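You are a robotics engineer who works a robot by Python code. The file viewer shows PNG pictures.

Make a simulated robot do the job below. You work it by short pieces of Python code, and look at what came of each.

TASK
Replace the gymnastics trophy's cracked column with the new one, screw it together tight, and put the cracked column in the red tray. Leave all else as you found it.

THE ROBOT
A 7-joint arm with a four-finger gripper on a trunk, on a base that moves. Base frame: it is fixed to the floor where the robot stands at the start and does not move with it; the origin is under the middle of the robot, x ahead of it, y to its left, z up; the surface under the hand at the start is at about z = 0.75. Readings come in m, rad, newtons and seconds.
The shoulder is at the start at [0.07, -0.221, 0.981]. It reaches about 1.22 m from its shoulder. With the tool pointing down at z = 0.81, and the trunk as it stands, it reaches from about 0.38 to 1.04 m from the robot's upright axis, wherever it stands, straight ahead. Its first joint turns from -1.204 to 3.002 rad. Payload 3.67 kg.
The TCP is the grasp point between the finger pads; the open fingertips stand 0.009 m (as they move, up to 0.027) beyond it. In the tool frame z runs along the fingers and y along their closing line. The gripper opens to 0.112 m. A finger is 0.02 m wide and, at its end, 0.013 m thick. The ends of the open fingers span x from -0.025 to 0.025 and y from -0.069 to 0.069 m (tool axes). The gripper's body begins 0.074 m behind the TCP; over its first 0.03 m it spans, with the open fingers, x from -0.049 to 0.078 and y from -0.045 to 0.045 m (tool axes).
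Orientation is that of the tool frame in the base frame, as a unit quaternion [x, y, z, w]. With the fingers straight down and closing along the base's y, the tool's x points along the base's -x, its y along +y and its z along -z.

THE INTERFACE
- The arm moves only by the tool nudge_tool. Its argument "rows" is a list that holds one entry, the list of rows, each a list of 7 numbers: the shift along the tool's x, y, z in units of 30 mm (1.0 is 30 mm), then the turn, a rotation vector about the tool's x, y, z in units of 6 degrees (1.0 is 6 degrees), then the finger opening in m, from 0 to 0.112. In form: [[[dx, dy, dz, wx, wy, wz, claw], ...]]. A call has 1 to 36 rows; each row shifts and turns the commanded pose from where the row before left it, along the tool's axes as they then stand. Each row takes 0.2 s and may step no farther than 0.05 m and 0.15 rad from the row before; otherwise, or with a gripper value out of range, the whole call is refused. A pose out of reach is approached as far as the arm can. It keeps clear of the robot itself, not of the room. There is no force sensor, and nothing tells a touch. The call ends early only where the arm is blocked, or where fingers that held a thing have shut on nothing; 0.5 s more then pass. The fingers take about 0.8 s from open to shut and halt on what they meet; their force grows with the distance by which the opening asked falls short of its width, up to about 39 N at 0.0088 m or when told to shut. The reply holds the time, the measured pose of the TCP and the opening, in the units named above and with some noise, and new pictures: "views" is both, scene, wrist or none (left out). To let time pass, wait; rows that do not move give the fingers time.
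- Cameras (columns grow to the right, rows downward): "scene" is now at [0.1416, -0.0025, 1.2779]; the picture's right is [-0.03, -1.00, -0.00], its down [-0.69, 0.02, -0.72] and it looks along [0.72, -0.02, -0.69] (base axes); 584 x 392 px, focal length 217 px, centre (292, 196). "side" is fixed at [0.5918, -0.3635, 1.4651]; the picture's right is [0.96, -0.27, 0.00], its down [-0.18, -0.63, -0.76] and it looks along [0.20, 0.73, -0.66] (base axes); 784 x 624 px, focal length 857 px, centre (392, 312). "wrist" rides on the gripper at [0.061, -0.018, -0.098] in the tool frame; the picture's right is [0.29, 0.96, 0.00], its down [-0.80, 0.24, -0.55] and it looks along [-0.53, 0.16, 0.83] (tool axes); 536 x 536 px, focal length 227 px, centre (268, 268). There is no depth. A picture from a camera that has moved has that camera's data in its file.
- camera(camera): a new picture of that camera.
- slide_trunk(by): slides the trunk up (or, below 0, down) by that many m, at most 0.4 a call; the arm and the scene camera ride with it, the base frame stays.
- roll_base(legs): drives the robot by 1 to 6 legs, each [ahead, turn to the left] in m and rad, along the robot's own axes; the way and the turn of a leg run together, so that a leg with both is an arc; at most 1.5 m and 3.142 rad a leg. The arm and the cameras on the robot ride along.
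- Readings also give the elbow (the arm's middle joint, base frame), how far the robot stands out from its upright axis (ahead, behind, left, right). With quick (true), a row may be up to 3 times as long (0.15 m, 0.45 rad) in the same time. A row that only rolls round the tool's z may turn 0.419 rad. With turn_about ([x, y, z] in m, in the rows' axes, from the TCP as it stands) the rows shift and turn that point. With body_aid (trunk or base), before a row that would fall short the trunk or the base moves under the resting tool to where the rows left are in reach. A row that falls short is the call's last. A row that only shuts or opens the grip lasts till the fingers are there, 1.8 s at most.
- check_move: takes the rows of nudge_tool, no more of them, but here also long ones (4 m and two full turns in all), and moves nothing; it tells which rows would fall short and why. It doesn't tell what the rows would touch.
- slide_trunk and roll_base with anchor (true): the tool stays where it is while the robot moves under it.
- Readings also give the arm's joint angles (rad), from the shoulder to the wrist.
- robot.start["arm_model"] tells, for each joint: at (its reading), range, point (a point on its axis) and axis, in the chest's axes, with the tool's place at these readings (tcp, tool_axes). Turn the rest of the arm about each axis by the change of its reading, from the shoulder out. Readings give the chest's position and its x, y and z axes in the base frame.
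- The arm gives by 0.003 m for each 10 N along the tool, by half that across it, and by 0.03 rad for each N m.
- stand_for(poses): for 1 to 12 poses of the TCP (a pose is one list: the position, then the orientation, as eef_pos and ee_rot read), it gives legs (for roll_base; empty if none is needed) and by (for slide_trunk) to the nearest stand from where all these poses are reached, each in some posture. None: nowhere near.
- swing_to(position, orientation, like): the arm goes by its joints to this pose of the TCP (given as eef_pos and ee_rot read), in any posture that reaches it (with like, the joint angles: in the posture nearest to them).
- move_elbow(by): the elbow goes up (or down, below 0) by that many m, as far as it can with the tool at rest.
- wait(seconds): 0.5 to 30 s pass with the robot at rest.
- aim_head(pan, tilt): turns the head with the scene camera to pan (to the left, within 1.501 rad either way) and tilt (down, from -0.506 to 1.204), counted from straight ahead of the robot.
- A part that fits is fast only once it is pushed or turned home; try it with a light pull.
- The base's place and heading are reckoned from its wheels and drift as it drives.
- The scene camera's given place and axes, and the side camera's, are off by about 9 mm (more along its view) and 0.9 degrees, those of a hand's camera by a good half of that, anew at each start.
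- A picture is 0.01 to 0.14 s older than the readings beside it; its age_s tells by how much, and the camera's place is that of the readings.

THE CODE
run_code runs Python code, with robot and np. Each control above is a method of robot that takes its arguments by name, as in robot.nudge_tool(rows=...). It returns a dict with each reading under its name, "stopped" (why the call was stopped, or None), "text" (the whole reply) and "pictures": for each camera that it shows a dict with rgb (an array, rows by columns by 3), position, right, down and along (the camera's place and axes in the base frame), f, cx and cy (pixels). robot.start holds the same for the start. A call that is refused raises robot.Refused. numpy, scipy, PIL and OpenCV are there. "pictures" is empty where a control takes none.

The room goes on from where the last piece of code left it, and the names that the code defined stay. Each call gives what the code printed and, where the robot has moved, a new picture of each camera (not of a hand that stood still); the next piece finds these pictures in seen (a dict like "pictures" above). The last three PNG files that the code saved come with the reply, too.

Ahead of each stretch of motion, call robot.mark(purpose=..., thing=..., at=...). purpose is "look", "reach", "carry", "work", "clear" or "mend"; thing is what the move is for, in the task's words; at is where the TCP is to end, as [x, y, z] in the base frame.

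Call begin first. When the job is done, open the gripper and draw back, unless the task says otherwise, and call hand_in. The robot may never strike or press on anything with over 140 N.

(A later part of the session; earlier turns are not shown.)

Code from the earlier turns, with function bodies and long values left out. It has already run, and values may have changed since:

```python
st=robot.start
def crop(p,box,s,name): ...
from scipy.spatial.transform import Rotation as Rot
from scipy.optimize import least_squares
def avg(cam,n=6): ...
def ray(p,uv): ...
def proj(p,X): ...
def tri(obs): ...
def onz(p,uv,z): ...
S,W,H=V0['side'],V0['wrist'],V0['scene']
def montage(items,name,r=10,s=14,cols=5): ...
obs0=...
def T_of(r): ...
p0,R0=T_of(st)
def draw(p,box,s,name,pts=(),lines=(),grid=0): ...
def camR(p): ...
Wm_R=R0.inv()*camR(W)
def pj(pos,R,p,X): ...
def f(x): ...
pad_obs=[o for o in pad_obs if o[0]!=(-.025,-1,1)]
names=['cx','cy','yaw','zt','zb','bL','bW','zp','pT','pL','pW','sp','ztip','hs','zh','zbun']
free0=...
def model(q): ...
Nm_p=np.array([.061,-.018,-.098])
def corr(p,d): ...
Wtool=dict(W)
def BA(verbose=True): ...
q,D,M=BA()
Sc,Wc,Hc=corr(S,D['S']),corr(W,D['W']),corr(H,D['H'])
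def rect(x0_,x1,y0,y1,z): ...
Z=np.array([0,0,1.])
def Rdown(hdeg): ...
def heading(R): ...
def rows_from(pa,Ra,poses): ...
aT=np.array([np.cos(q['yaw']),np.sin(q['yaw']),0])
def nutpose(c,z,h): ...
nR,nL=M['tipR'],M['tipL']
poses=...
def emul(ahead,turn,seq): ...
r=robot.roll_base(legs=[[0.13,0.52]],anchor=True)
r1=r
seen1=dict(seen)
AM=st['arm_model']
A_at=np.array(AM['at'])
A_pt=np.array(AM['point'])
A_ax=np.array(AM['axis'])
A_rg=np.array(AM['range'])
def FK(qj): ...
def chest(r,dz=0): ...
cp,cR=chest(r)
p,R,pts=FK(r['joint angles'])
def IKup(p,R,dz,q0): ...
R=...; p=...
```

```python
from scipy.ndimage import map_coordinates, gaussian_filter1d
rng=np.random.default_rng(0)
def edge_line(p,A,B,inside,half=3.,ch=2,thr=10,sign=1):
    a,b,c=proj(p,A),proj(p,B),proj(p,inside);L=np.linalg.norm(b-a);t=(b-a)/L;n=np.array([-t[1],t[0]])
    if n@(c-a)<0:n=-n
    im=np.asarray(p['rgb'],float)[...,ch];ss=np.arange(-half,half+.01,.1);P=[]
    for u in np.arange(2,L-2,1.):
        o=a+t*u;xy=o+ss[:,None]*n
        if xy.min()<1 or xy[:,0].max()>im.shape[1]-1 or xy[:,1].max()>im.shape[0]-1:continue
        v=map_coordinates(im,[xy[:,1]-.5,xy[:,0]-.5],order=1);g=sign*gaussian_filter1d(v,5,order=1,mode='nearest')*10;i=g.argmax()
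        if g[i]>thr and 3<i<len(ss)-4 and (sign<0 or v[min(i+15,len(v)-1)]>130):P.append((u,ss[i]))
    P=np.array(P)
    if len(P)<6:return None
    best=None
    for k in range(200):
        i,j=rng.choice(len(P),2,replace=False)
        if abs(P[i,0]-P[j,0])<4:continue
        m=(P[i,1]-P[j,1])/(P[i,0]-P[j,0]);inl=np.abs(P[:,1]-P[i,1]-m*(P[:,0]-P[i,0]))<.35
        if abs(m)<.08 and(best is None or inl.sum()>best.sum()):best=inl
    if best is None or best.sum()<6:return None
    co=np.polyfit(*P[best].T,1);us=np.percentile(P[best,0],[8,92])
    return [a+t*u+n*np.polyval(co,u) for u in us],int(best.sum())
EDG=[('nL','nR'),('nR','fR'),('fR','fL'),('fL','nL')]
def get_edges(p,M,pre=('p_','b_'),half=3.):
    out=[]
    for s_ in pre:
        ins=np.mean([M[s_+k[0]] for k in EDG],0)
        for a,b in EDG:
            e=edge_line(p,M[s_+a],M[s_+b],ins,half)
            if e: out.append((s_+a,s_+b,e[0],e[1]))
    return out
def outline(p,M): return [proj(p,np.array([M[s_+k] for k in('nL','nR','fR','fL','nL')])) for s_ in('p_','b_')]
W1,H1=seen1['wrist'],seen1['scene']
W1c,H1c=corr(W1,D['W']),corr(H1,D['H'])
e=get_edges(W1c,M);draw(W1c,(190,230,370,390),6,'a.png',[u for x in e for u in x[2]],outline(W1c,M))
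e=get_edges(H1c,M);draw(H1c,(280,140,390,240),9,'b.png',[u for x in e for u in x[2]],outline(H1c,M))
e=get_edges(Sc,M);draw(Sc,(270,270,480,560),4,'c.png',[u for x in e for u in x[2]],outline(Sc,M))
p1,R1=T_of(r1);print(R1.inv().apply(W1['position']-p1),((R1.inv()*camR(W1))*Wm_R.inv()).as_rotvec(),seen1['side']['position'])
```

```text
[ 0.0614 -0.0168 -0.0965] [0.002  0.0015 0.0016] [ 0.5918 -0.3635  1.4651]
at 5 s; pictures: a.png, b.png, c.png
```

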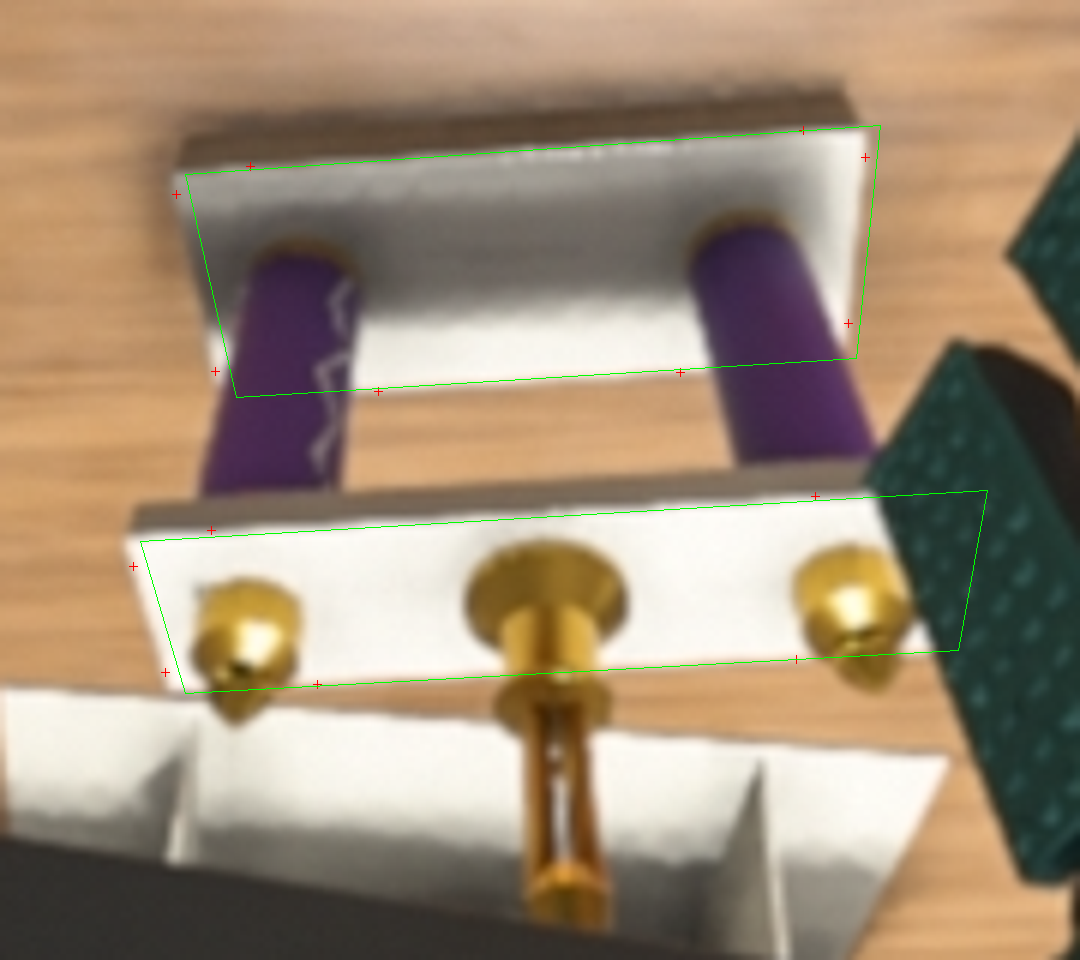

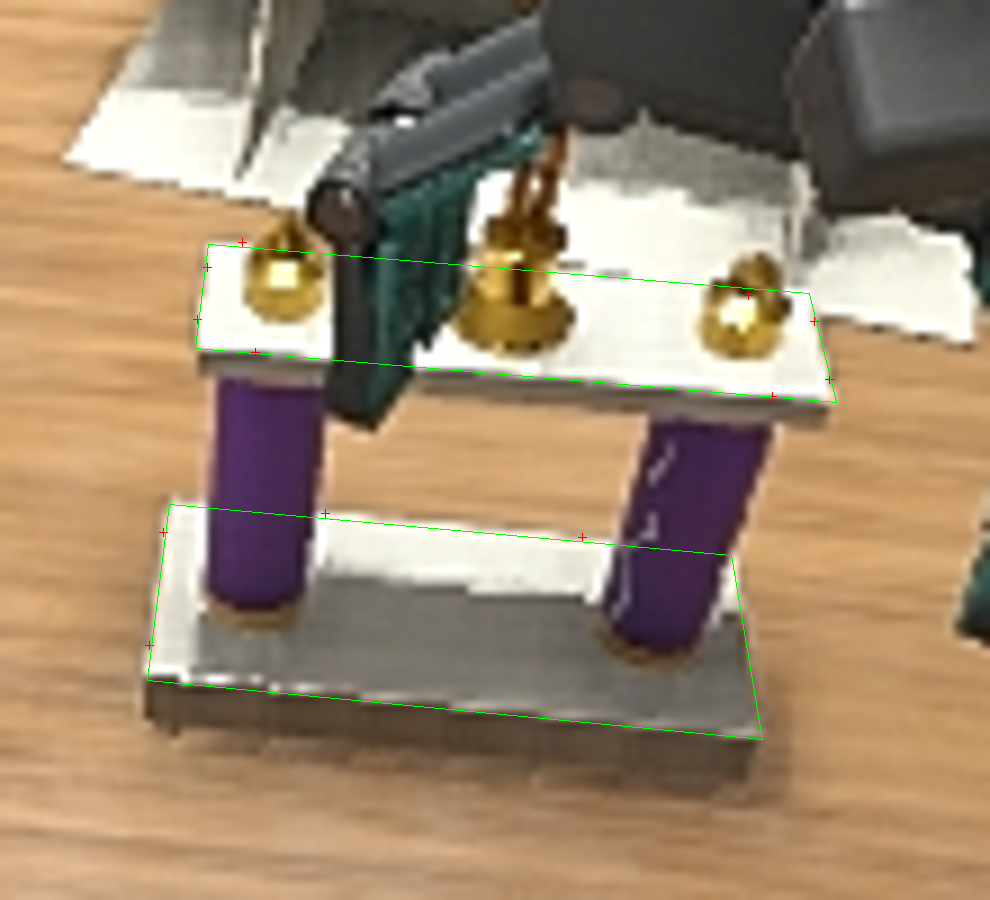

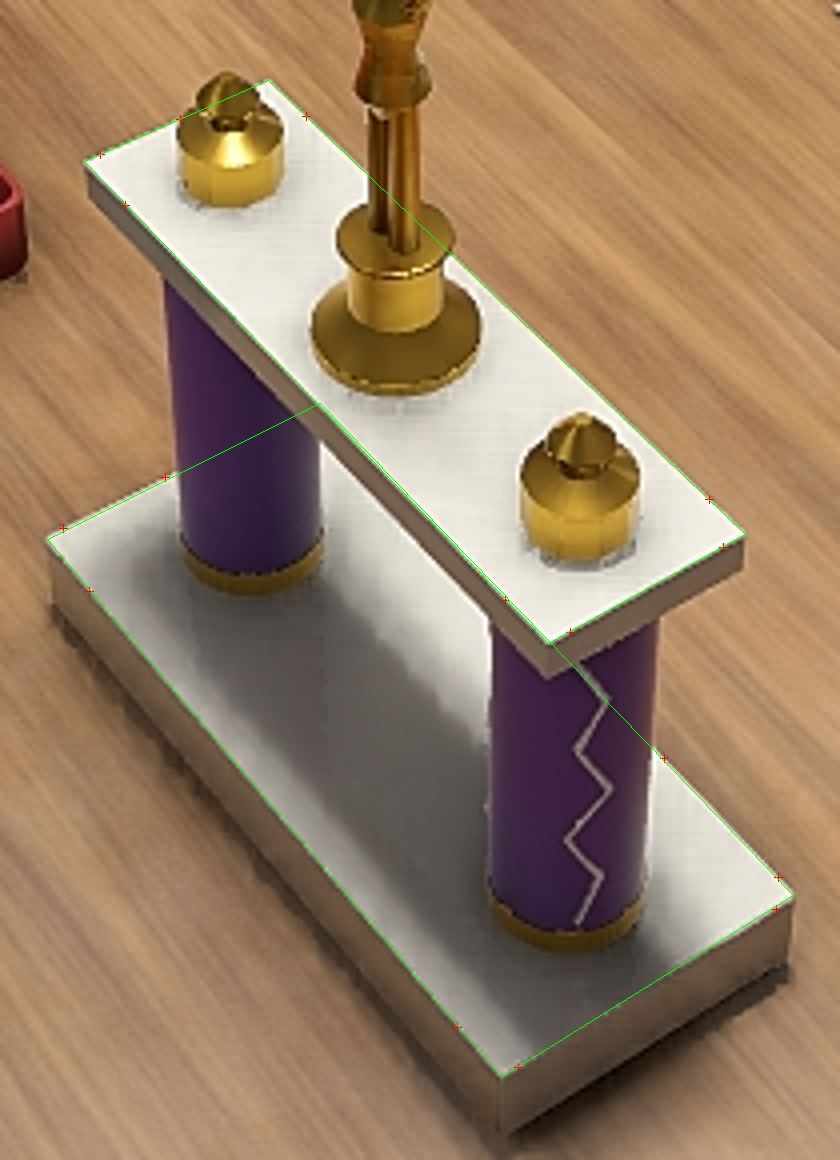

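```python
from scipy.spatial.transform import Slerp
Wtool['position']=Nm_p.copy()
class G: pass
G.p,G.R=T_of(r1);G.g=.112;G.log=[]
def tool_from_cam(w):
    R=camR(w)*camR(Wtool).inv();return w['position']-R.apply(Wtool['position']),R
def report(r,tag=''):
    p,R=T_of(r);G.log.append(dict(tag=tag,p=G.p.copy(),R=G.R,g=G.g,r=r));G.r=r
    s='%s[%d] t=%.1f cmd %s h%.1f | eef-cmd mm %s rot mrad %s | w %.4f'%(tag,len(G.log)-1,r['clock'],G.p,heading(G.R),np.round((p-G.p)*1e3,1),np.round((R*G.R.inv()).as_rotvec()*1e3,1),r['gripper_width'])
    if 'wrist' in r['pictures']:
        p,R=tool_from_cam(r['pictures']['wrist']);s+='\n    cam-cmd mm %s rot %s'%(np.round((p-G.p)*1e3,1),np.round((R*G.R.inv()).as_rotvec()*1e3,1))
    print(s,'J',r['joint angles'],'stopped',r['stopped'])
    return r
def send(poses,tag='',views='both',**kw):
    r=None
    for i in range(0,len(poses),36):
        ch=poses[i:i+36];last=i+36>=len(poses)
        r=robot.nudge_tool(rows=[rows_from(G.p,G.R,ch)],views=views if last else 'none',**kw)
        G.p,G.R,G.g=np.array(ch[-1][0]),ch[-1][1],ch[-1][2]
        if r['stopped']:
            report(r,tag);print(r['text']);raise RuntimeError('stopped')
    return report(r,tag)
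def path(wps,v=.035,w=.14,blend=.02,ramp=2.5,start=None):
    """wps: list of (p,R,g); rounded corners, eased ends"""
    P=[start or (G.p,G.R,G.g)]+list(wps)
    d=[max(np.linalg.norm(b[0]-a[0])/v,(a[1].inv()*b[1]).magnitude()/w,1e-3) for a,b in zip(P,P[1:])]
    s=np.r_[0,np.cumsum(d)];T=s[-1];sl=Slerp(s,Rot.concatenate([x[1] for x in P]))
    n=1
    while True:
        k=np.arange(n)+.5;vel=np.minimum(1,np.minimum(k,n-k)/ramp)
        if vel.sum()>=T:break
        n+=1
    u=np.minimum(np.cumsum(vel)/vel.sum()*T,T);u[-1]=T
    X=np.array([x[0] for x in P]);pos=lambda t:np.array([np.interp(t,s,X[:,i]) for i in range(3)])
    out=[]
    for t in u:
        p=pos(t)
        for j in range(1,len(P)-1):
            b=min(blend/v,d[j-1]/2,d[j]/2)
            if abs(t-s[j])<b:
                a=(t-s[j]+b)/(2*b);p=(1-a)**2*pos(s[j]-b)+2*a*(1-a)*X[j]+a*a*pos(s[j]+b)
        out.append((p,sl(t),float(np.interp(t,s,[x[2] for x in P]))))
    return out
pg,Rg=nutpose(nR+[0,-.002,0],.94,205)
pre=pg+Rg.apply([.06,-.006,-.022])
robot.mark(purpose="reach",thing="nut above the cracked column",at=[float(v) for v in pg])
send(path([(pre,Rg,.05)]),'pre')
report(robot.slide_trunk(by=.1,anchor=True),'trunk');print(G.r['elbow'])
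report(robot.move_elbow(by=.12),'elbow');print(G.r['text'])
```

```text
pre[0] t=6.8 cmd [0.6835 0.0867 0.962 ] h205.0 | eef-cmd mm [-1.8 -0.1 -1.4] rot mrad [-3.3  5.4  1.2] | w 0.0499
    cam-cmd mm [-1.3  1.4 -0.8] rot [-4.1  2.3  1.3] J [2.615, 0.92, 0.84, 2.264, -1.014, -1.374, 1.122] stopped None
trunk[1] t=8.8 cmd [0.6835 0.0867 0.962 ] h205.0 | eef-cmd mm [-2.4  0.7 -3.8] rot mrad [-2.8  3.5 -0.7] | w 0.0499 J [2.491, 0.916, 0.761, 2.337, -1.19, -1.229, 1.196] stopped None
[0.6797, -0.3696, 1.3321]
elbow[2] t=10.4 cmd [0.6835 0.0867 0.962 ] h205.0 | eef-cmd mm [-2.3 -0.8 -1.8] rot mrad [-2.8  3.5 -0.7] | w 0.0499 J [2.735, 0.661, 0.424, 2.339, -1.0, -0.935, 1.026] stopped None
clock: 10.4
eef_pos: [0.6812, 0.0859, 0.9602]
ee_rot: [-0.216, 0.976, -0.001, -0.002]
gripper_width: 0.0499
joint angles: [2.735, 0.661, 0.424, 2.339, -1.0, -0.935, 1.026]
elbow: [0.6076, -0.3063, 1.4537]
trunk travel left (down, up): [-0.529, 0.311]
robot x, y, heading: [0.1214, 0.0332, 0.505]
stands out: [0.585, 0.28, 0.3, 0.623]
chest position: [0.122, 0.0303, 1.0799]
chest axes: [[0.8772, 0.4801, -0.0003], [-0.4801, 0.8772, 0.001], [0.0007, -0.0007, 1.0]]
head pan, tilt: [-0.026, 0.764]
at 10 s; pictures: scene, wrist, side
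```

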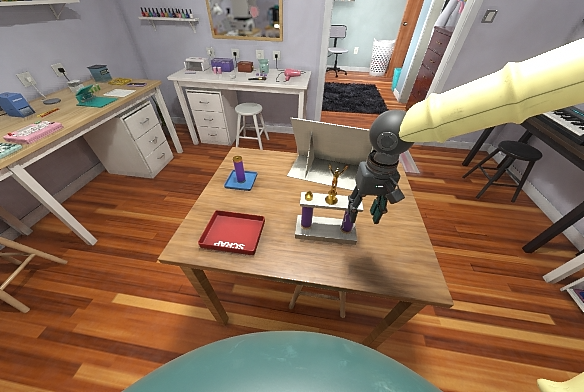

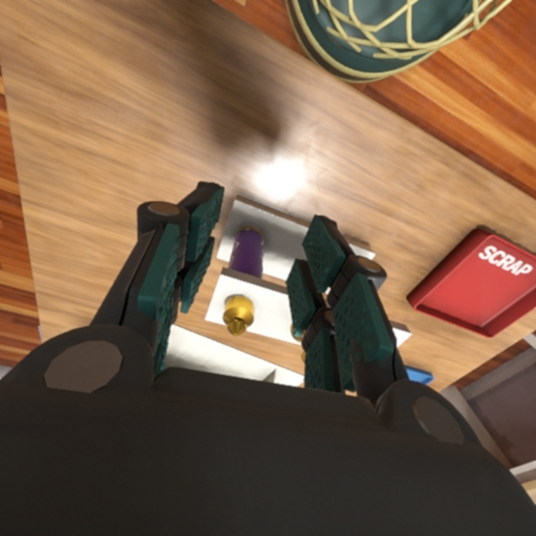

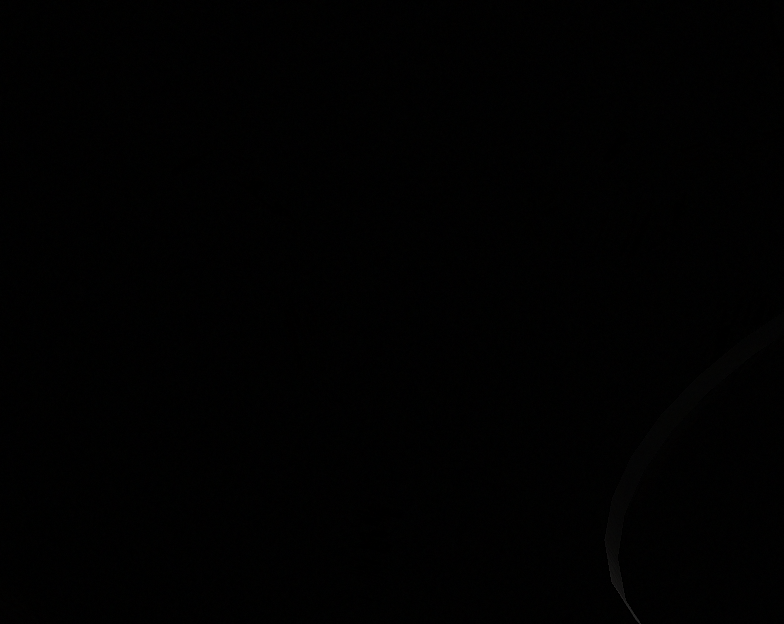

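```python
seen2=dict(seen)
robot.mark(purpose="reach",thing="nut above the cracked column",at=[float(v) for v in pg])
report(robot.move_elbow(by=.11),'elbow');print(G.r['text'])
print(tool_from_cam(seen2['wrist'])[0])
```

```text
elbow[3] t=12.1 cmd [0.6835 0.0867 0.962 ] h205.0 | eef-cmd mm [-3.1  0.8 -1. ] rot mrad [-2.8  3.5  3.2] | w 0.0499 J [2.866, 0.234, 0.129, 2.339, -0.469, -0.607, 0.522] stopped None
clock: 12.1
eef_pos: [0.6804, 0.0875, 0.961]
ee_rot: [-0.218, 0.976, -0.001, -0.002]
gripper_width: 0.0499
joint angles: [2.866, 0.234, 0.129, 2.339, -0.469, -0.607, 0.522]
elbow: [0.4989, -0.1478, 1.5605]
trunk travel left (down, up): [-0.529, 0.311]
robot x, y, heading: [0.1214, 0.0332, 0.505]
stands out: [0.587, 0.28, 0.3, 0.41]
chest position: [0.1216, 0.0319, 1.0817]
chest axes: [[0.8772, 0.4801, -0.0001], [-0.4801, 0.8772, -0.0004], [-0.0001, 0.0004, 1.0]]
head pan, tilt: [-0.026, 0.764]
[0.6824 0.0868 0.9603]
at 12 s; pictures: scene, wrist, side
```

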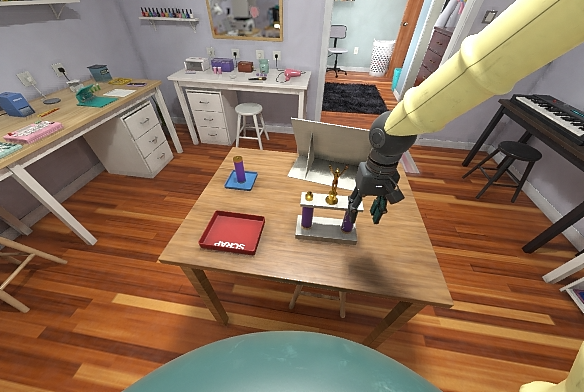

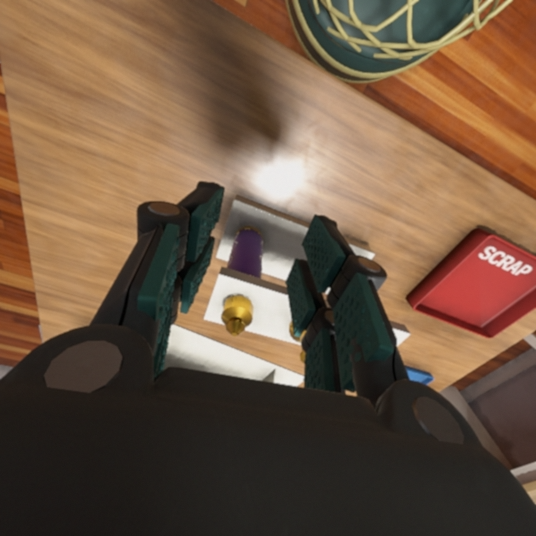

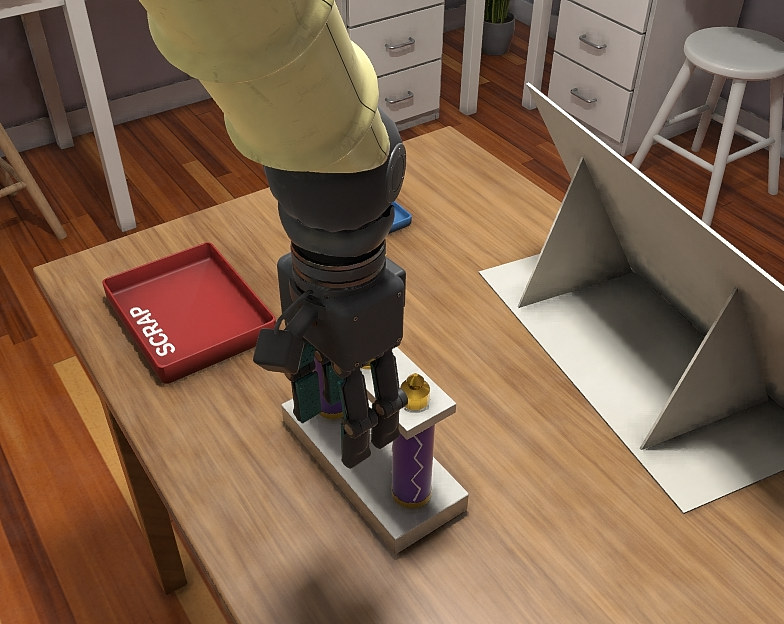

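```python
seen3=dict(seen)
pc,Rc=tool_from_cam(seen3['wrist']);print(pc,(Rc*G.R.inv()).as_rotvec())
cp,cR=chest(G.r);p,R,pts=FK(G.r['joint angles']);print(cp+cR.apply(p),((cR*R)*G.R.inv()).as_rotvec())
W3c=corr(seen3['wrist'],D['W']);S3c=corr(seen3['side'],D['S'])
tp=np.array([[x,y,0.026] for x in(-.025,-.005,.005,.025) for y in(-.025,.025)])
X=pc+Rc.apply(tp)
draw(W3c,(170,170,350,350),6,'a.png',list(proj(W3c,X))+[proj(W3c,M['tipR'])],outline(W3c,M))
L=[pc+Rc.apply(rect(-.028,.028,-.04,.04,z)) for z in(-.074,-.134)]
draw(S3c,(245,230,465,480),5,'b.png',proj(S3c,X),[proj(S3c,l) for l in L])
```

```text
[0.6817 0.0888 0.9609] [-0.0075  0.0019 -0.0003]
[0.681  0.087  0.9614] [-0.0039  0.0023  0.0014]
at 12 s; pictures: a.png, b.png
```

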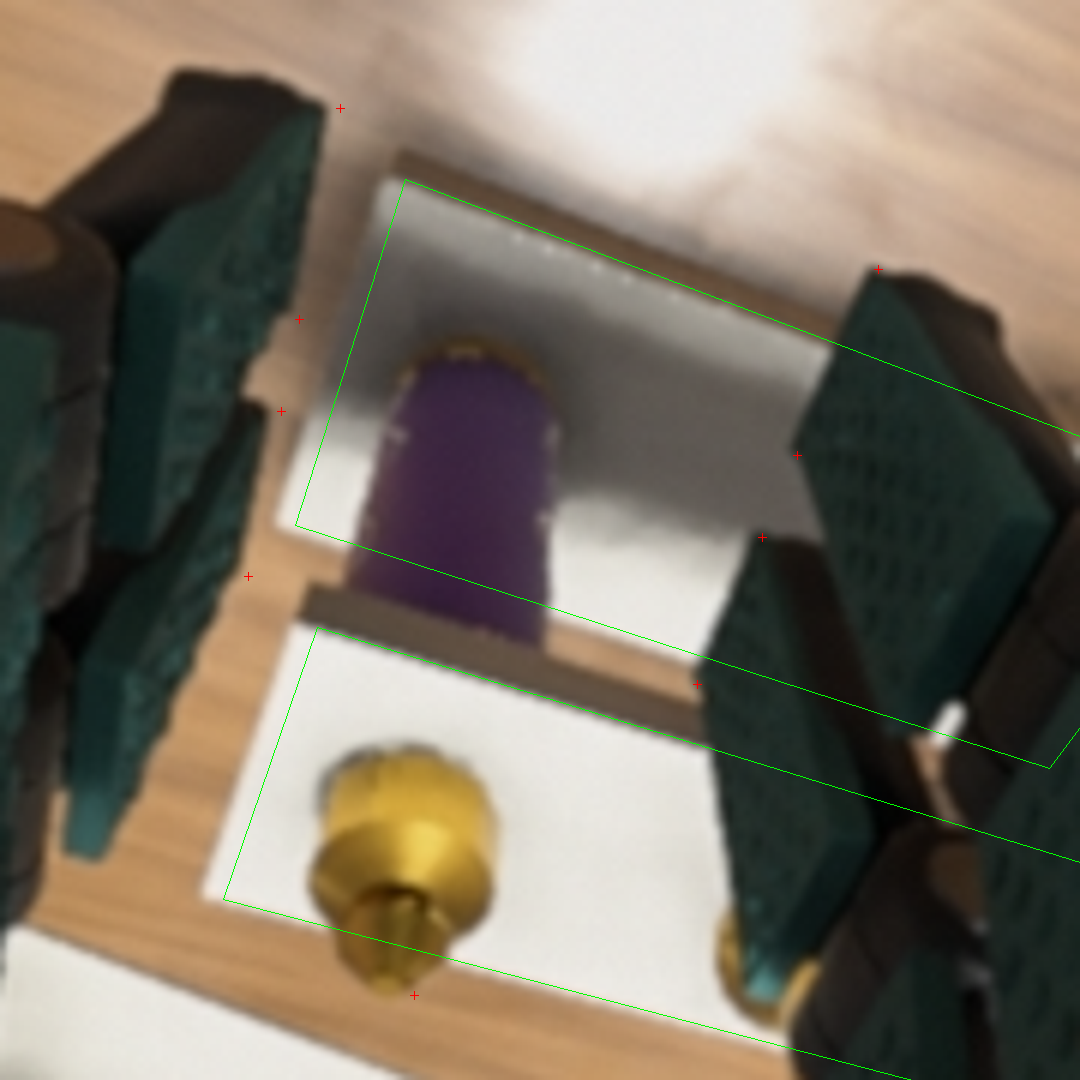

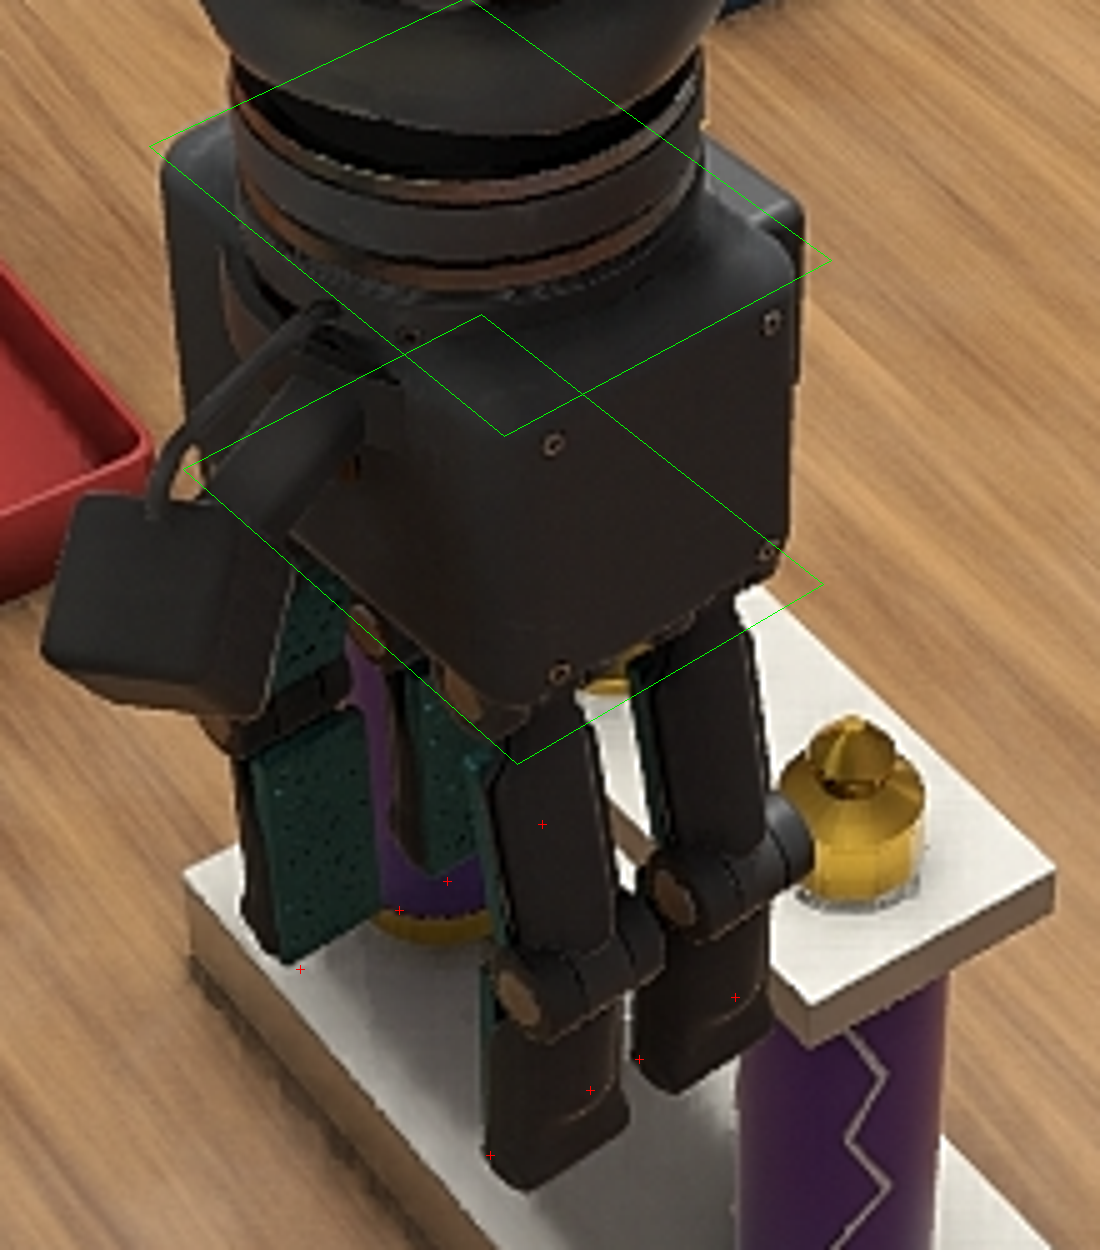

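```python
def readpose(r,w):
    a,Ra=T_of(r);b,Rb=tool_from_cam(w);return (a+b)/2,Rot.concatenate([Ra,Rb]).mean()
def mk(r,pics,old=False):
    p,R=readpose(r,pics['wrist']);return dict(p=p,R=R,old=old,pic={'S':pics.get('side'),'W':pics['wrist'],'H':pics.get('scene')},pts={k:{} for k in'SWH'},edges={k:[] for k in 'SWH'},w=r['gripper_width'])
sh0=mk(st,st['pictures'],True);sh1=mk(r1,seen1);sh3=mk(G.r,seen3)
for k in'SWH':sh0['pts'][k]={a:b for a,b in obs0[k].items() if a[:2] not in('p_','b_') or a[-1]=='b'}
sh0['pts']['H']['new']=(101.8,148.4)
sh0['edges']['S']=get_edges(Sc,M);sh0['edges']['W']=get_edges(Wc,M)
sh1['edges']['W']=get_edges(W1c,M,half=4);sh3['edges']['W']=get_edges(W3c,M,half=5)
sh1['edges']['H']=get_edges(H1c,M);sh3['edges']['H']=get_edges(corr(seen3['scene'],D['H']),M)
sh3['pts']['W']['tipR']=(170+387/6,170+989/6)
c4=lambda x,y:(x/4,100+y/4);c5=lambda x,y:(245+x/5,230+y/5);c6=lambda x,y:(170+x/6,170+y/6)
sh0['pts']['S'].update({('scr',1,-1,0):c4(385,518),('scr',-1,-1,0):c4(648,478),('scr',1,-1,1):c4(445,737),('scr',-1,-1,1):c4(692,695),('pad',-2,1,0):(80+770/7,260+230/7),('pad',1,1,0):(80+505/7,260+275/7)})
sh3['pts']['S'].update({('scr',1,-1,0):c5(553,443),('scr',-1,-1,0):c5(771,321),('scr',1,-1,1):c5(561,672),('scr',-1,-1,1):c5(769,549),('pad',2,1,0):c5(285,964),('pad',1,1,0):c5(383,906),('pad',-1,1,0):c5(432,875)})
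for (a,s_,b),uv in pad_obs: sh0['pts']['W'][('pad',int(np.sign(a))*(2 if abs(a)>.02 else 1),s_,b)]=uv
sh3['pts']['W'].update({('pad',2,-1,0):c6(326,104),('pad',1,-1,0):c6(288,315),('pad',-1,-1,0):c6(267,408),('pad',2,1,0):c6(872,267),('pad',1,1,0):c6(792,447),('pad',-1,1,0):c6(757,533),('pad',-2,1,0):c6(694,677)})
shots=[sh0,sh1,sh3]
tn=['tz','tz2','plen','pw','py','pyb','sx','sy','sz0','sz1','ebS','ebW','ebH']
t0=dict(tz=.009,tz2=.0268,plen=.044,pw=.0098,py=0.,pyb=0.001,sx=.019,sy=.04,sz0=-.127,sz1=-.085,ebS=.2,ebW=.2,ebH=.2)
def tipz(w,t): return t['tz'] if w>.1 else t['tz2']-((w-.034)/2)**2/(2*.051)
def toolpt(k,t,w):
    if k[0]=='scr':return np.array([k[1]*t['sx'],k[2]*t['sy'],t['sz%d'%k[3]]])
    return np.array([np.sign(k[1])*(.015+(t['pw'] if abs(k[1])==2 else -t['pw'])),k[2]*(w/2+(t['pyb'] if k[3] else t['py'])),tipz(w,t)-k[3]*t['plen']])
def xform(p,pos,R):
    o=dict(p);o['position']=pos+R.apply(p['position'])
    o['right'],o['down'],o['along']=R.apply(np.array([p['right'],p['down'],p['along']]));return o
def edge_res(cam,M,edges,eb):
    r=[]
    for a,b,pts,n in edges:
        A,B,C=proj(cam,np.array([M[a],M[b],(M[a[:2]+'nL']+M[a[:2]+'fR'])/2]));t=(B-A)/np.linalg.norm(B-A);nn=np.array([-t[1],t[0]])
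        if nn@(C-A)<0:nn=-nn
        r+=[(u-A)@nn+eb for u in pts]
    return np.array(r)
SG={'S':.4,'W':.6,'H':.6}
def BA2(verbose=True):
    fk=list(free0)
    def unpack(x):
        q=dict(zip(names,x));i=len(names);t=dict(zip(tn,x[i:]));i+=len(tn);D={}
        for k in 'SWH':D[k]=x[i:i+6];i+=6
        od=x[i:i+3];i+=3;M=model(q)
        for k in fk:
            n=len(free0[k]);M[k]=np.r_[x[i:i+n],q['zt']+(.002 if k[0]=='c' else 0)][:3];i+=n
        return q,t,D,od,M,x[i:].reshape(-1,6)
    def res(x,show=False):
        q,t,D,od,M,E=unpack(x);r=[];Ro=Rot.from_rotvec([0,0,od[2]]);po=np.array([od[0],od[1],0])
        Sx=xform(corr(S,D['S']),po,Ro);Wt=corr(Wtool,D['W'])
        for j,sh in enumerate(shots):
            p=sh['p']+E[j,:3];R=Rot.from_rotvec(E[j,3:])*sh['R']
            if sh['old']:p=po+Ro.apply(p);R=Ro*R
            for k in 'SWH':
                if not(sh['pts'][k] or sh['edges'][k]):continue
                cam=Sx if k=='S' else xform(Wt,p,R) if k=='W' else corr(sh['pic']['H'],D['H'])
                if k=='H' and sh['old']:cam=xform(cam,po,Ro)
                if sh['pts'][k]:
                    ks=list(sh['pts'][k]);X=np.array([M[a] if isinstance(a,str) else p+R.apply(toolpt(a,t,sh['w'])) for a in ks])
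                    e=proj(cam,X)-np.array([sh['pts'][k][a] for a in ks]);sg=np.array([.8 if a[0]=='pad' else SG[k] for a in ks]);r+=list((e/sg[:,None]).ravel())
                    if show:print(j,k,{a:tuple(np.round(b,1).tolist()) for a,b in zip(ks,e) if abs(b).max()>.7})
                if sh['edges'][k]:
                    e=edge_res(cam,M,sh['edges'][k],t['eb'+k]);r+=list(e/(.6 if k=='H' else .25))
                    if show:print(j,k,'edges',np.round(e,1))
            r+=list(E[j,:3]/.0007)+list(E[j,3:]/.0018)
        r+=[(t['tz']-.009)/.0005,(t['tz2']-.027)/.0005,t['py']/.0005,(t['pw']-.01)/.001,t['pyb']/.002]+[(t['eb'+k]-.2)/.2 for k in 'SWH']
        for k in 'SH':r+=list(D[k][:3]/[.007,.007,.012])+list(D[k][3:]/.012)
        r+=list(D['W'][:3]/.005)+list(D['W'][3:]/.007)+list(od/[.003,.003,.01])+[(q['zt']-.75)/.003]
        return np.array(r)
    xi=np.r_[[q[n] for n in names],[t0[n] for n in tn],D['S'],D['W'],D['H'],np.zeros(3),np.concatenate([M[k][:len(free0[k])] for k in fk]),np.zeros(6*len(shots))]
    s=least_squares(res,xi,x_scale='jac',loss='soft_l1',f_scale=1.5,max_nfev=25)
    q_,t,D_,od,M_,E=unpack(s.x);sd=np.sqrt(np.diag(np.linalg.pinv(s.jac.T@s.jac)))
    if verbose:res(s.x,True)
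    print({n:'%.4f±%.4f'%(s.x[i],sd[i]) for i,n in enumerate(names+tn)});print(D_,od);print(E*1e3);print({k:M_[k] for k in ['new','tipL','tipR']})
    Sx=xform(corr(S,D_['S']),np.array([od[0],od[1],0]),Rot.from_rotvec([0,0,od[2]]))
    return q_,t,D_,M_,E,Sx
q,tt,D,M,E,Sx=BA2()
```

```text
0 S {('pad', 1, 1, 0): (-0.8, 0.0)}
0 S edges [-0.1  0.1 -0.1 -0.   0.   0.2  0.   0.  -0.2 -0.1  0.2 -0.2  0.1 -0.  -0.  -0.1]
0 W {('pad', -2, 1, 0): (-0.1, 0.9), ('pad', 2, 1, 1): (0.8, -1.1), ('pad', 1, 1, 1): (-1.0, 0.0), ('pad', -1, 1, 1): (-0.1, -0.7)}
0 W edges [ 0.1  0.  -0.1 -0.1  0.1 -0.2  0.1 -0.   0.1  0.1 -0.1 -0.   0.   0.1]
0 H {'new': (-1.0, -0.0)}
1 W edges [-0.  -0.  -0.1  0.1  0.  -0.   0.   0.   0.1 -0.1 -0.1  0.   0.   0.1]
1 H edges [ 0.   0.2  0.1  0.2  1.  -0.3  0.2 -0.1 -0.  -0.2 -0.2  0. ]
2 S {}
2 W {('pad', 1, -1, 0): (0.0, -0.8)}
2 W edges [-0.  -0.1  0.1  0.1 -0.1 -0.  -0.   0.   0.1 -0.  -0.2 -0.   0.1  0.  -0.  -0.1]
2 H edges [ 0.   0.   0.2 -0.1 -0.  -0.2 -0.2  0.2  0.   0.1 -0.1 -0.  -0.1  0.1]
{'cx': '0.7273±0.0008', 'cy': '0.1894±0.0008', 'yaw': '0.3502±0.0024', 'zt': '0.7518±0.0015', 'zb': '0.7756±0.0013', 'bL': '0.2090±0.0009', 'bW': '0.0890±0.0005', 'zp': '0.9086±0.0009', 'pT': '0.0122±0.0006', 'pL': '0.1901±0.0009', 'pW': '0.0536±0.0004', 'sp': '0.1401±0.0007', 'ztip': '0.9403±0.0009', 'hs': '0.0230±0.0003', 'zh': '1.0401±0.0008', 'zbun': '1.0296±0.0009', 'tz': '0.0094±0.0005', 'tz2': '0.0267±0.0005', 'plen': '0.0445±0.0004', 'pw': '0.0098±0.0001', 'py': '0.0006±0.0002', 'pyb': '0.0020±0.0004', 'sx': '0.0191±0.0001', 'sy': '0.0414±0.0007', 'sz0': '-0.1290±0.0009', 'sz1': '-0.0870±0.0009', 'ebS': '0.2744±0.1595', 'ebW': '0.3754±0.1073', 'ebH': '0.1224±0.1221'}
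{'S': array([-0.0019,  0.0016, -0.0001, -0.0065,  0.0028, -0.0054]), 'W': array([0.0041, 0.0009, 0.0036, 0.0062, 0.0038, 0.003 ]), 'H': array([ 0.0042,  0.0018, -0.0092,  0.0041,  0.016 , -0.0079])} [ 0.0004  0.0009 -0.0046]
[[-0.0935 -0.0735  0.0397 -0.8423 -0.2746 -0.5024]
 [-0.3453  0.4016  0.0612  0.787   0.708   0.6815]
 [ 0.4024 -0.2011 -0.1896  0.1181 -0.7832 -0.1605]]
{'new': array([0.8204, 0.6288, 0.8706]), 'tipL': array([0.7032, 0.2552, 0.9403]), 'tipR': array([0.7513, 0.1236, 0.9403])}
at 12 s; pictures: none, as the robot has not moved
```

```python
G.p=sh3['p']+E[2,:3];G.R=Rot.from_rotvec(E[2,3:])*sh3['R']
nR,nL=M['tipR'].copy(),M['tipL'].copy()
pg,Rg=nutpose(nR,.9385,205)
robot.mark(purpose="reach",thing="nut above the cracked column",at=[float(v) for v in pg])
r=send(path([(pg+Rg.apply([.012,0,-.002]),Rg,.04),(pg,Rg,.04)],v=.014),'atR')
def ring(c,z,rad,n=36): a=np.linspace(0,2*np.pi,n+1);return np.c_[c[0]+rad*np.cos(a),c[1]+rad*np.sin(a),np.full(n+1,z)]
def cams(pics):
    s_=dict(Sx);s_['rgb']=pics['side']['rgb'];return s_,corr(pics['wrist'],D['W']),corr(pics['scene'],D['H'])
print(r['pictures'].keys())
def around(cam,X,rad): u=proj(cam,X);return (int(u[0])-rad,int(u[1])-rad,int(u[0])+rad,int(u[1])+rad)
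```

```text
atR[4] t=14.0 cmd [0.7377 0.1172 0.9385] h205.0 | eef-cmd mm [ 0.7 -0.8 -0.3] rot mrad [ 5.9  1.3 -0.7] | w 0.0397
    cam-cmd mm [ 0.6 -1.2 -0.6] rot [ 5.6  3.3 -1.6] J [2.742, 0.232, 0.138, 2.208, -0.464, -0.607, 0.494] stopped None
dict_keys(['scene', 'wrist'])
at 14 s; pictures: scene, wrist, side
```

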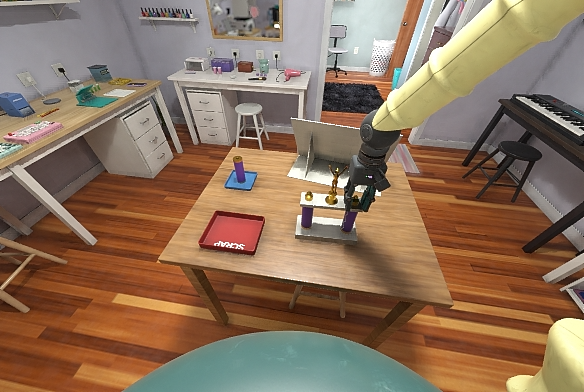

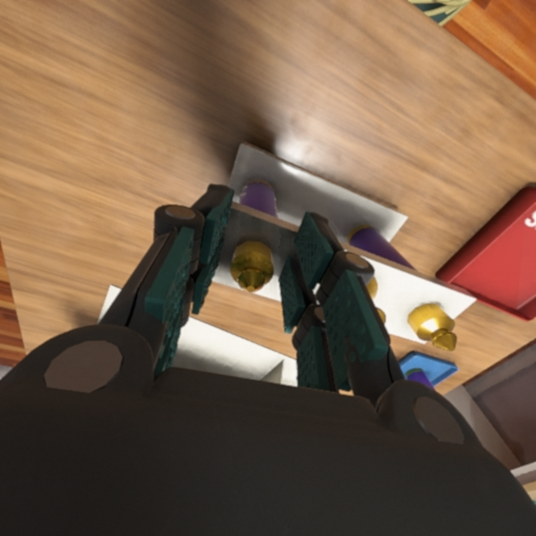

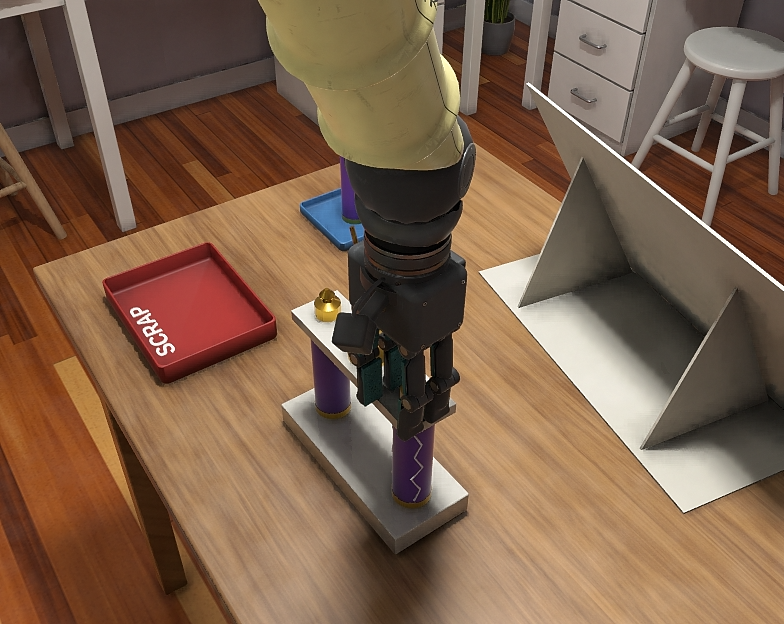

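```python
seen4=dict(seen);r4=G.r
Sv,Wv,Hv=cams(seen4);sh4=mk(G.r,seen4)
def bright(p,g=.6):
    o=dict(p);o['rgb']=255*(np.asarray(p['rgb'],float)/255)**g;return o
def nutlines(cam,c,z0): return [proj(cam,ring(c,z0+h,rr)) for h,rr in((0,.013),(.014,.013),(.0235,.0077),(.0317,.001))]
e=get_edges(Wv,M,half=3)
draw(bright(Wv),(190,170,330,350),6,'a.png',[u for x in e for u in x[2]],outline(Wv,M)+nutlines(Wv,nR,q['zp']))
scr=[('scr',a,-1,b) for a in(1,-1) for b in(0,1)]
X=np.array([sh4['p']+sh4['R'].apply(toolpt(k,tt,sh4['w'])) for k in scr+[('pad',a,1,0) for a in(2,1,-1)]])
draw(bright(Sv),(300,220,480,450),5,'b.png',proj(Sv,X),nutlines(Sv,nL,q['zp']))
draw(bright(Hv),(295,145,395,245),10,'c.png')
```

```text
at 14 s; pictures: a.png, b.png, c.png
```

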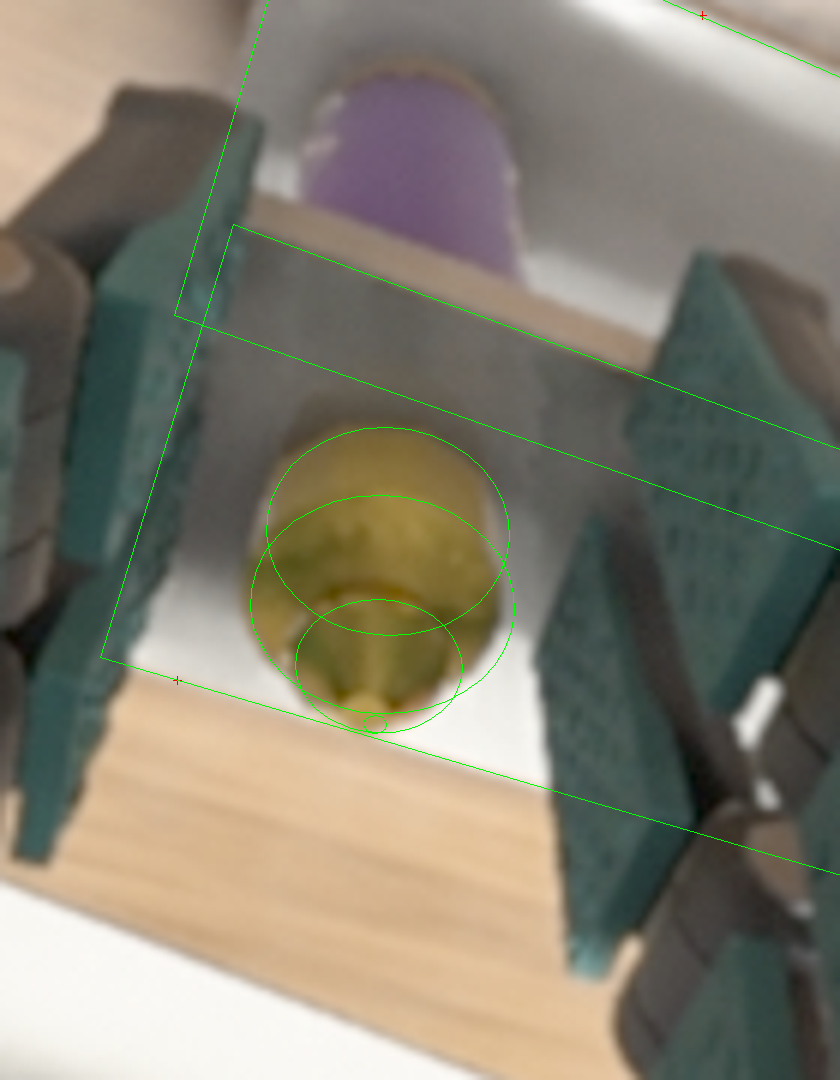

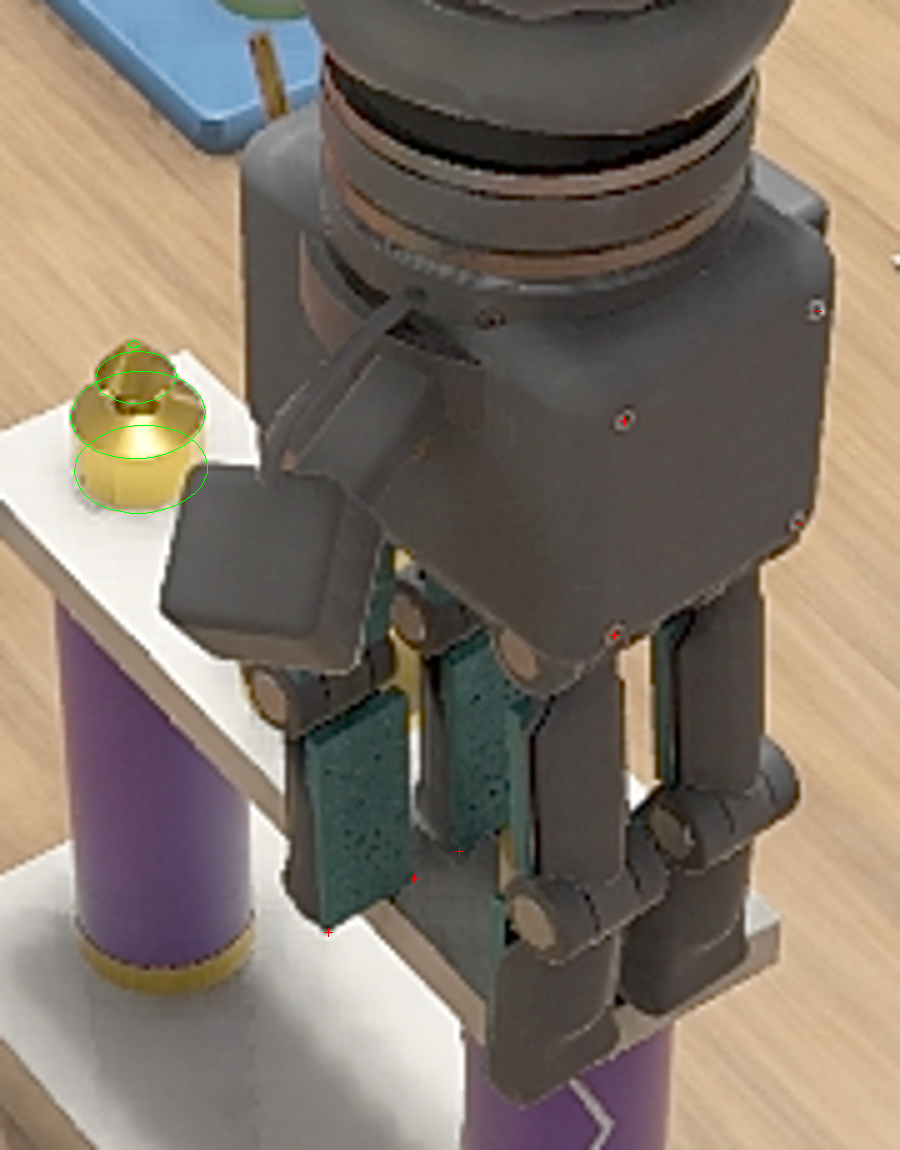

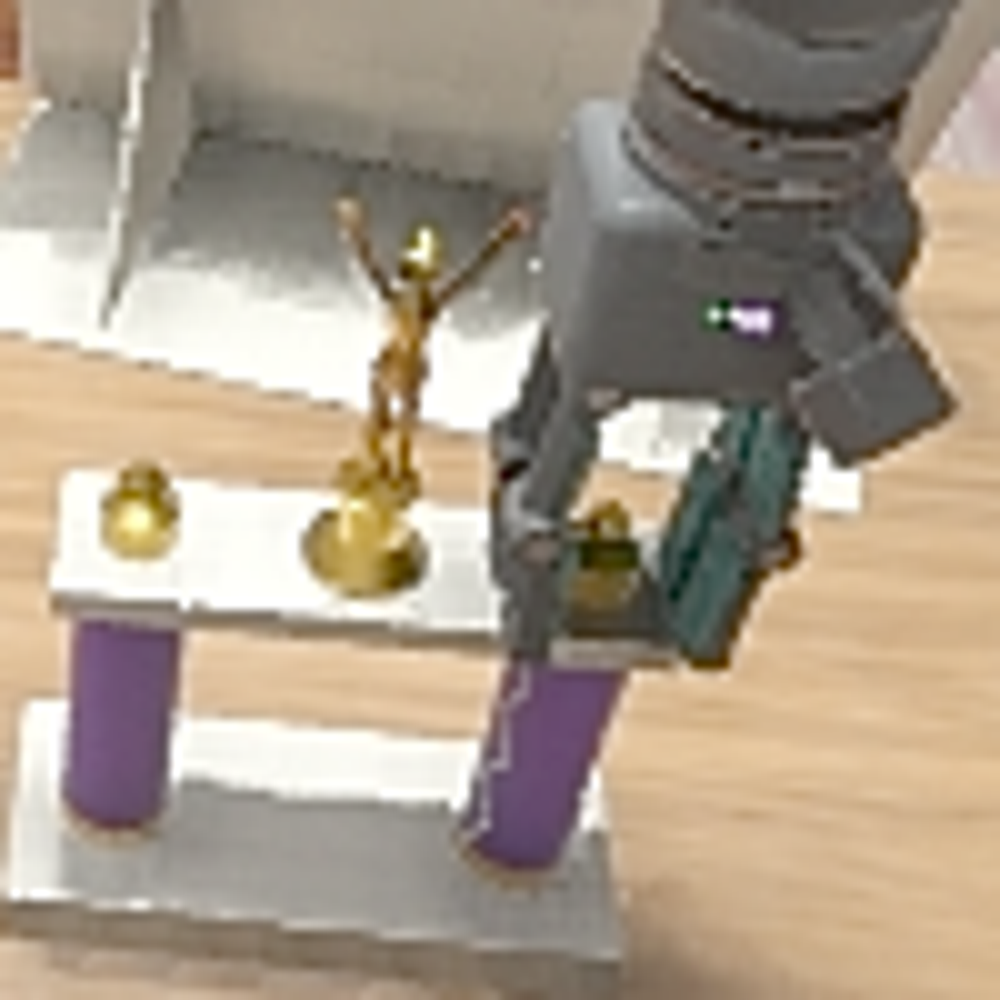

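```python
c5=lambda x,y:(300+x/5,220+y/5);c6=lambda x,y:(190+x/6,170+y/6)
sh4['pts']['S'].update({('scr',1,-1,0):c5(624,419),('scr',-1,-1,0):c5(816,309),('scr',1,-1,1):c5(616,633),('scr',-1,-1,1):c5(797,521),('pad',2,1,0):c5(326,930),('pad',1,1,0):c5(411,877),('pad',-1,1,0):c5(455,850)})
sh4['pts']['W'].update({'tipR':c6(366,714),('pad',2,-1,0):c6(265,119),('pad',2,1,0):c6(701,246),('pad',1,1,0):c6(625,430),('pad',-1,1,0):c6(593,517),('pad',-2,1,0):c6(533,660)})
sh4['edges']['W']=e;sh4['edges']['H']=get_edges(Hv,M)
sh4['pts']['H'].update({'handL':(295+34.6,145+20.5),'handR':(295+52.2,145+21.5)})
shots.append(sh4)
q,tt,D,M,E,Sx=BA2()
pa=sh4['p']+E[-1,:3];Ra=Rot.from_rotvec(E[-1,3:])*sh4['R']
print('actual-cmd',(pa-G.p)*1e3,(Ra*G.R.inv()).as_rotvec()*1e3,'nut base in tool',Ra.inv().apply(np.r_[M['tipR'][:2],q['zp']]-pa))
```

```text
0 S {('pad', 1, 1, 0): (-0.8, -0.1)}
0 S edges [-0.1  0.1 -0.1 -0.   0.   0.2  0.   0.  -0.2 -0.1  0.2 -0.2  0.1 -0.  -0.  -0.1]
0 W {'new': (-0.2, 0.7), ('pad', -2, -1, 0): (-0.2, -0.7), ('pad', -2, 1, 0): (0.0, 0.8), ('pad', 2, 1, 1): (0.8, -1.2), ('pad', 1, 1, 1): (-1.0, 0.0), ('pad', -1, 1, 1): (-0.0, -0.7), ('pad', -2, 1, 1): (0.1, 0.8)}
0 W edges [ 0.1  0.  -0.1 -0.1  0.1 -0.2  0.  -0.1  0.1  0.1 -0.1 -0.   0.   0.1]
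0 H {'new': (-0.9, -0.0)}
1 W edges [ 0.  -0.  -0.   0.1  0.  -0.   0.  -0.   0.1 -0.1 -0.   0.   0.   0.1]
1 H edges [-0.   0.2  0.1  0.2  1.  -0.2  0.2 -0.1 -0.  -0.1 -0.1  0. ]
2 S {}
2 W {('pad', 1, -1, 0): (0.0, -0.9)}
2 W edges [-0.  -0.1  0.1  0.1 -0.1 -0.  -0.   0.   0.  -0.1 -0.2 -0.   0.1  0.  -0.  -0.1]
2 H edges [-0.   0.   0.2 -0.1  0.1 -0.1 -0.2  0.3  0.   0.1 -0.1  0.  -0.   0.1]
3 S {}
3 W {}
3 W edges [-0.1 -0.   0.  -0.1 -0.   0.  -0.   0.2  0.  -0. ]
3 H {}
3 H edges [-0.   0.   0.1 -0.2 -0.1  0.1  0.  -0.  -0.1 -0.  -0.2  0.1]
{'cx': '0.7275±0.0006', 'cy': '0.1891±0.0006', 'yaw': '0.3496±0.0022', 'zt': '0.7515±0.0013', 'zb': '0.7754±0.0011', 'bL': '0.2093±0.0008', 'bW': '0.0891±0.0005', 'zp': '0.9086±0.0008', 'pT': '0.0122±0.0006', 'pL': '0.1902±0.0008', 'pW': '0.0537±0.0004', 'sp': '0.1403±0.0007', 'ztip': '0.9401±0.0008', 'hs': '0.0230±0.0003', 'zh': '1.0402±0.0007', 'zbun': '1.0297±0.0008', 'tz': '0.0093±0.0004', 'tz2': '0.0267±0.0004', 'plen': '0.0446±0.0004', 'pw': '0.0098±0.0001', 'py': '0.0006±0.0002', 'pyb': '0.0020±0.0003', 'sx': '0.0191±0.0001', 'sy': '0.0417±0.0005', 'sz0': '-0.1293±0.0008', 'sz1': '-0.0872±0.0007', 'ebS': '0.2674±0.1440', 'ebW': '0.3649±0.1005', 'ebH': '0.1280±0.1066'}
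{'S': array([-0.002 ,  0.0013, -0.0009, -0.007 ,  0.0032, -0.0051]), 'W': array([0.0042, 0.0012, 0.0034, 0.0073, 0.0032, 0.0035]), 'H': array([ 0.0041,  0.0019, -0.0096,  0.0041,  0.0164, -0.0076])} [ 0.0004  0.0008 -0.0047]
[[-0.0661 -0.0442  0.0801 -0.7784 -0.5949 -0.4601]
 [-0.2823  0.3234  0.0974  0.7742  0.4667  0.5923]
 [ 0.4323 -0.4465 -0.2462  0.1163 -1.1375 -0.4444]
 [-0.0856  0.2481 -0.0152 -0.3621  0.8447  0.2386]]
{'new': array([0.821 , 0.6288, 0.8704]), 'tipL': array([0.7034, 0.255 , 0.9401]), 'tipR': array([0.7515, 0.1232, 0.9401])}
actual-cmd [ 0.586  -0.7365 -0.4745] [ 5.3696  3.1352 -0.9344] nut base in tool [-0.0148  0.0003  0.0295]
at 14 s; pictures: none, as the robot has not moved
```

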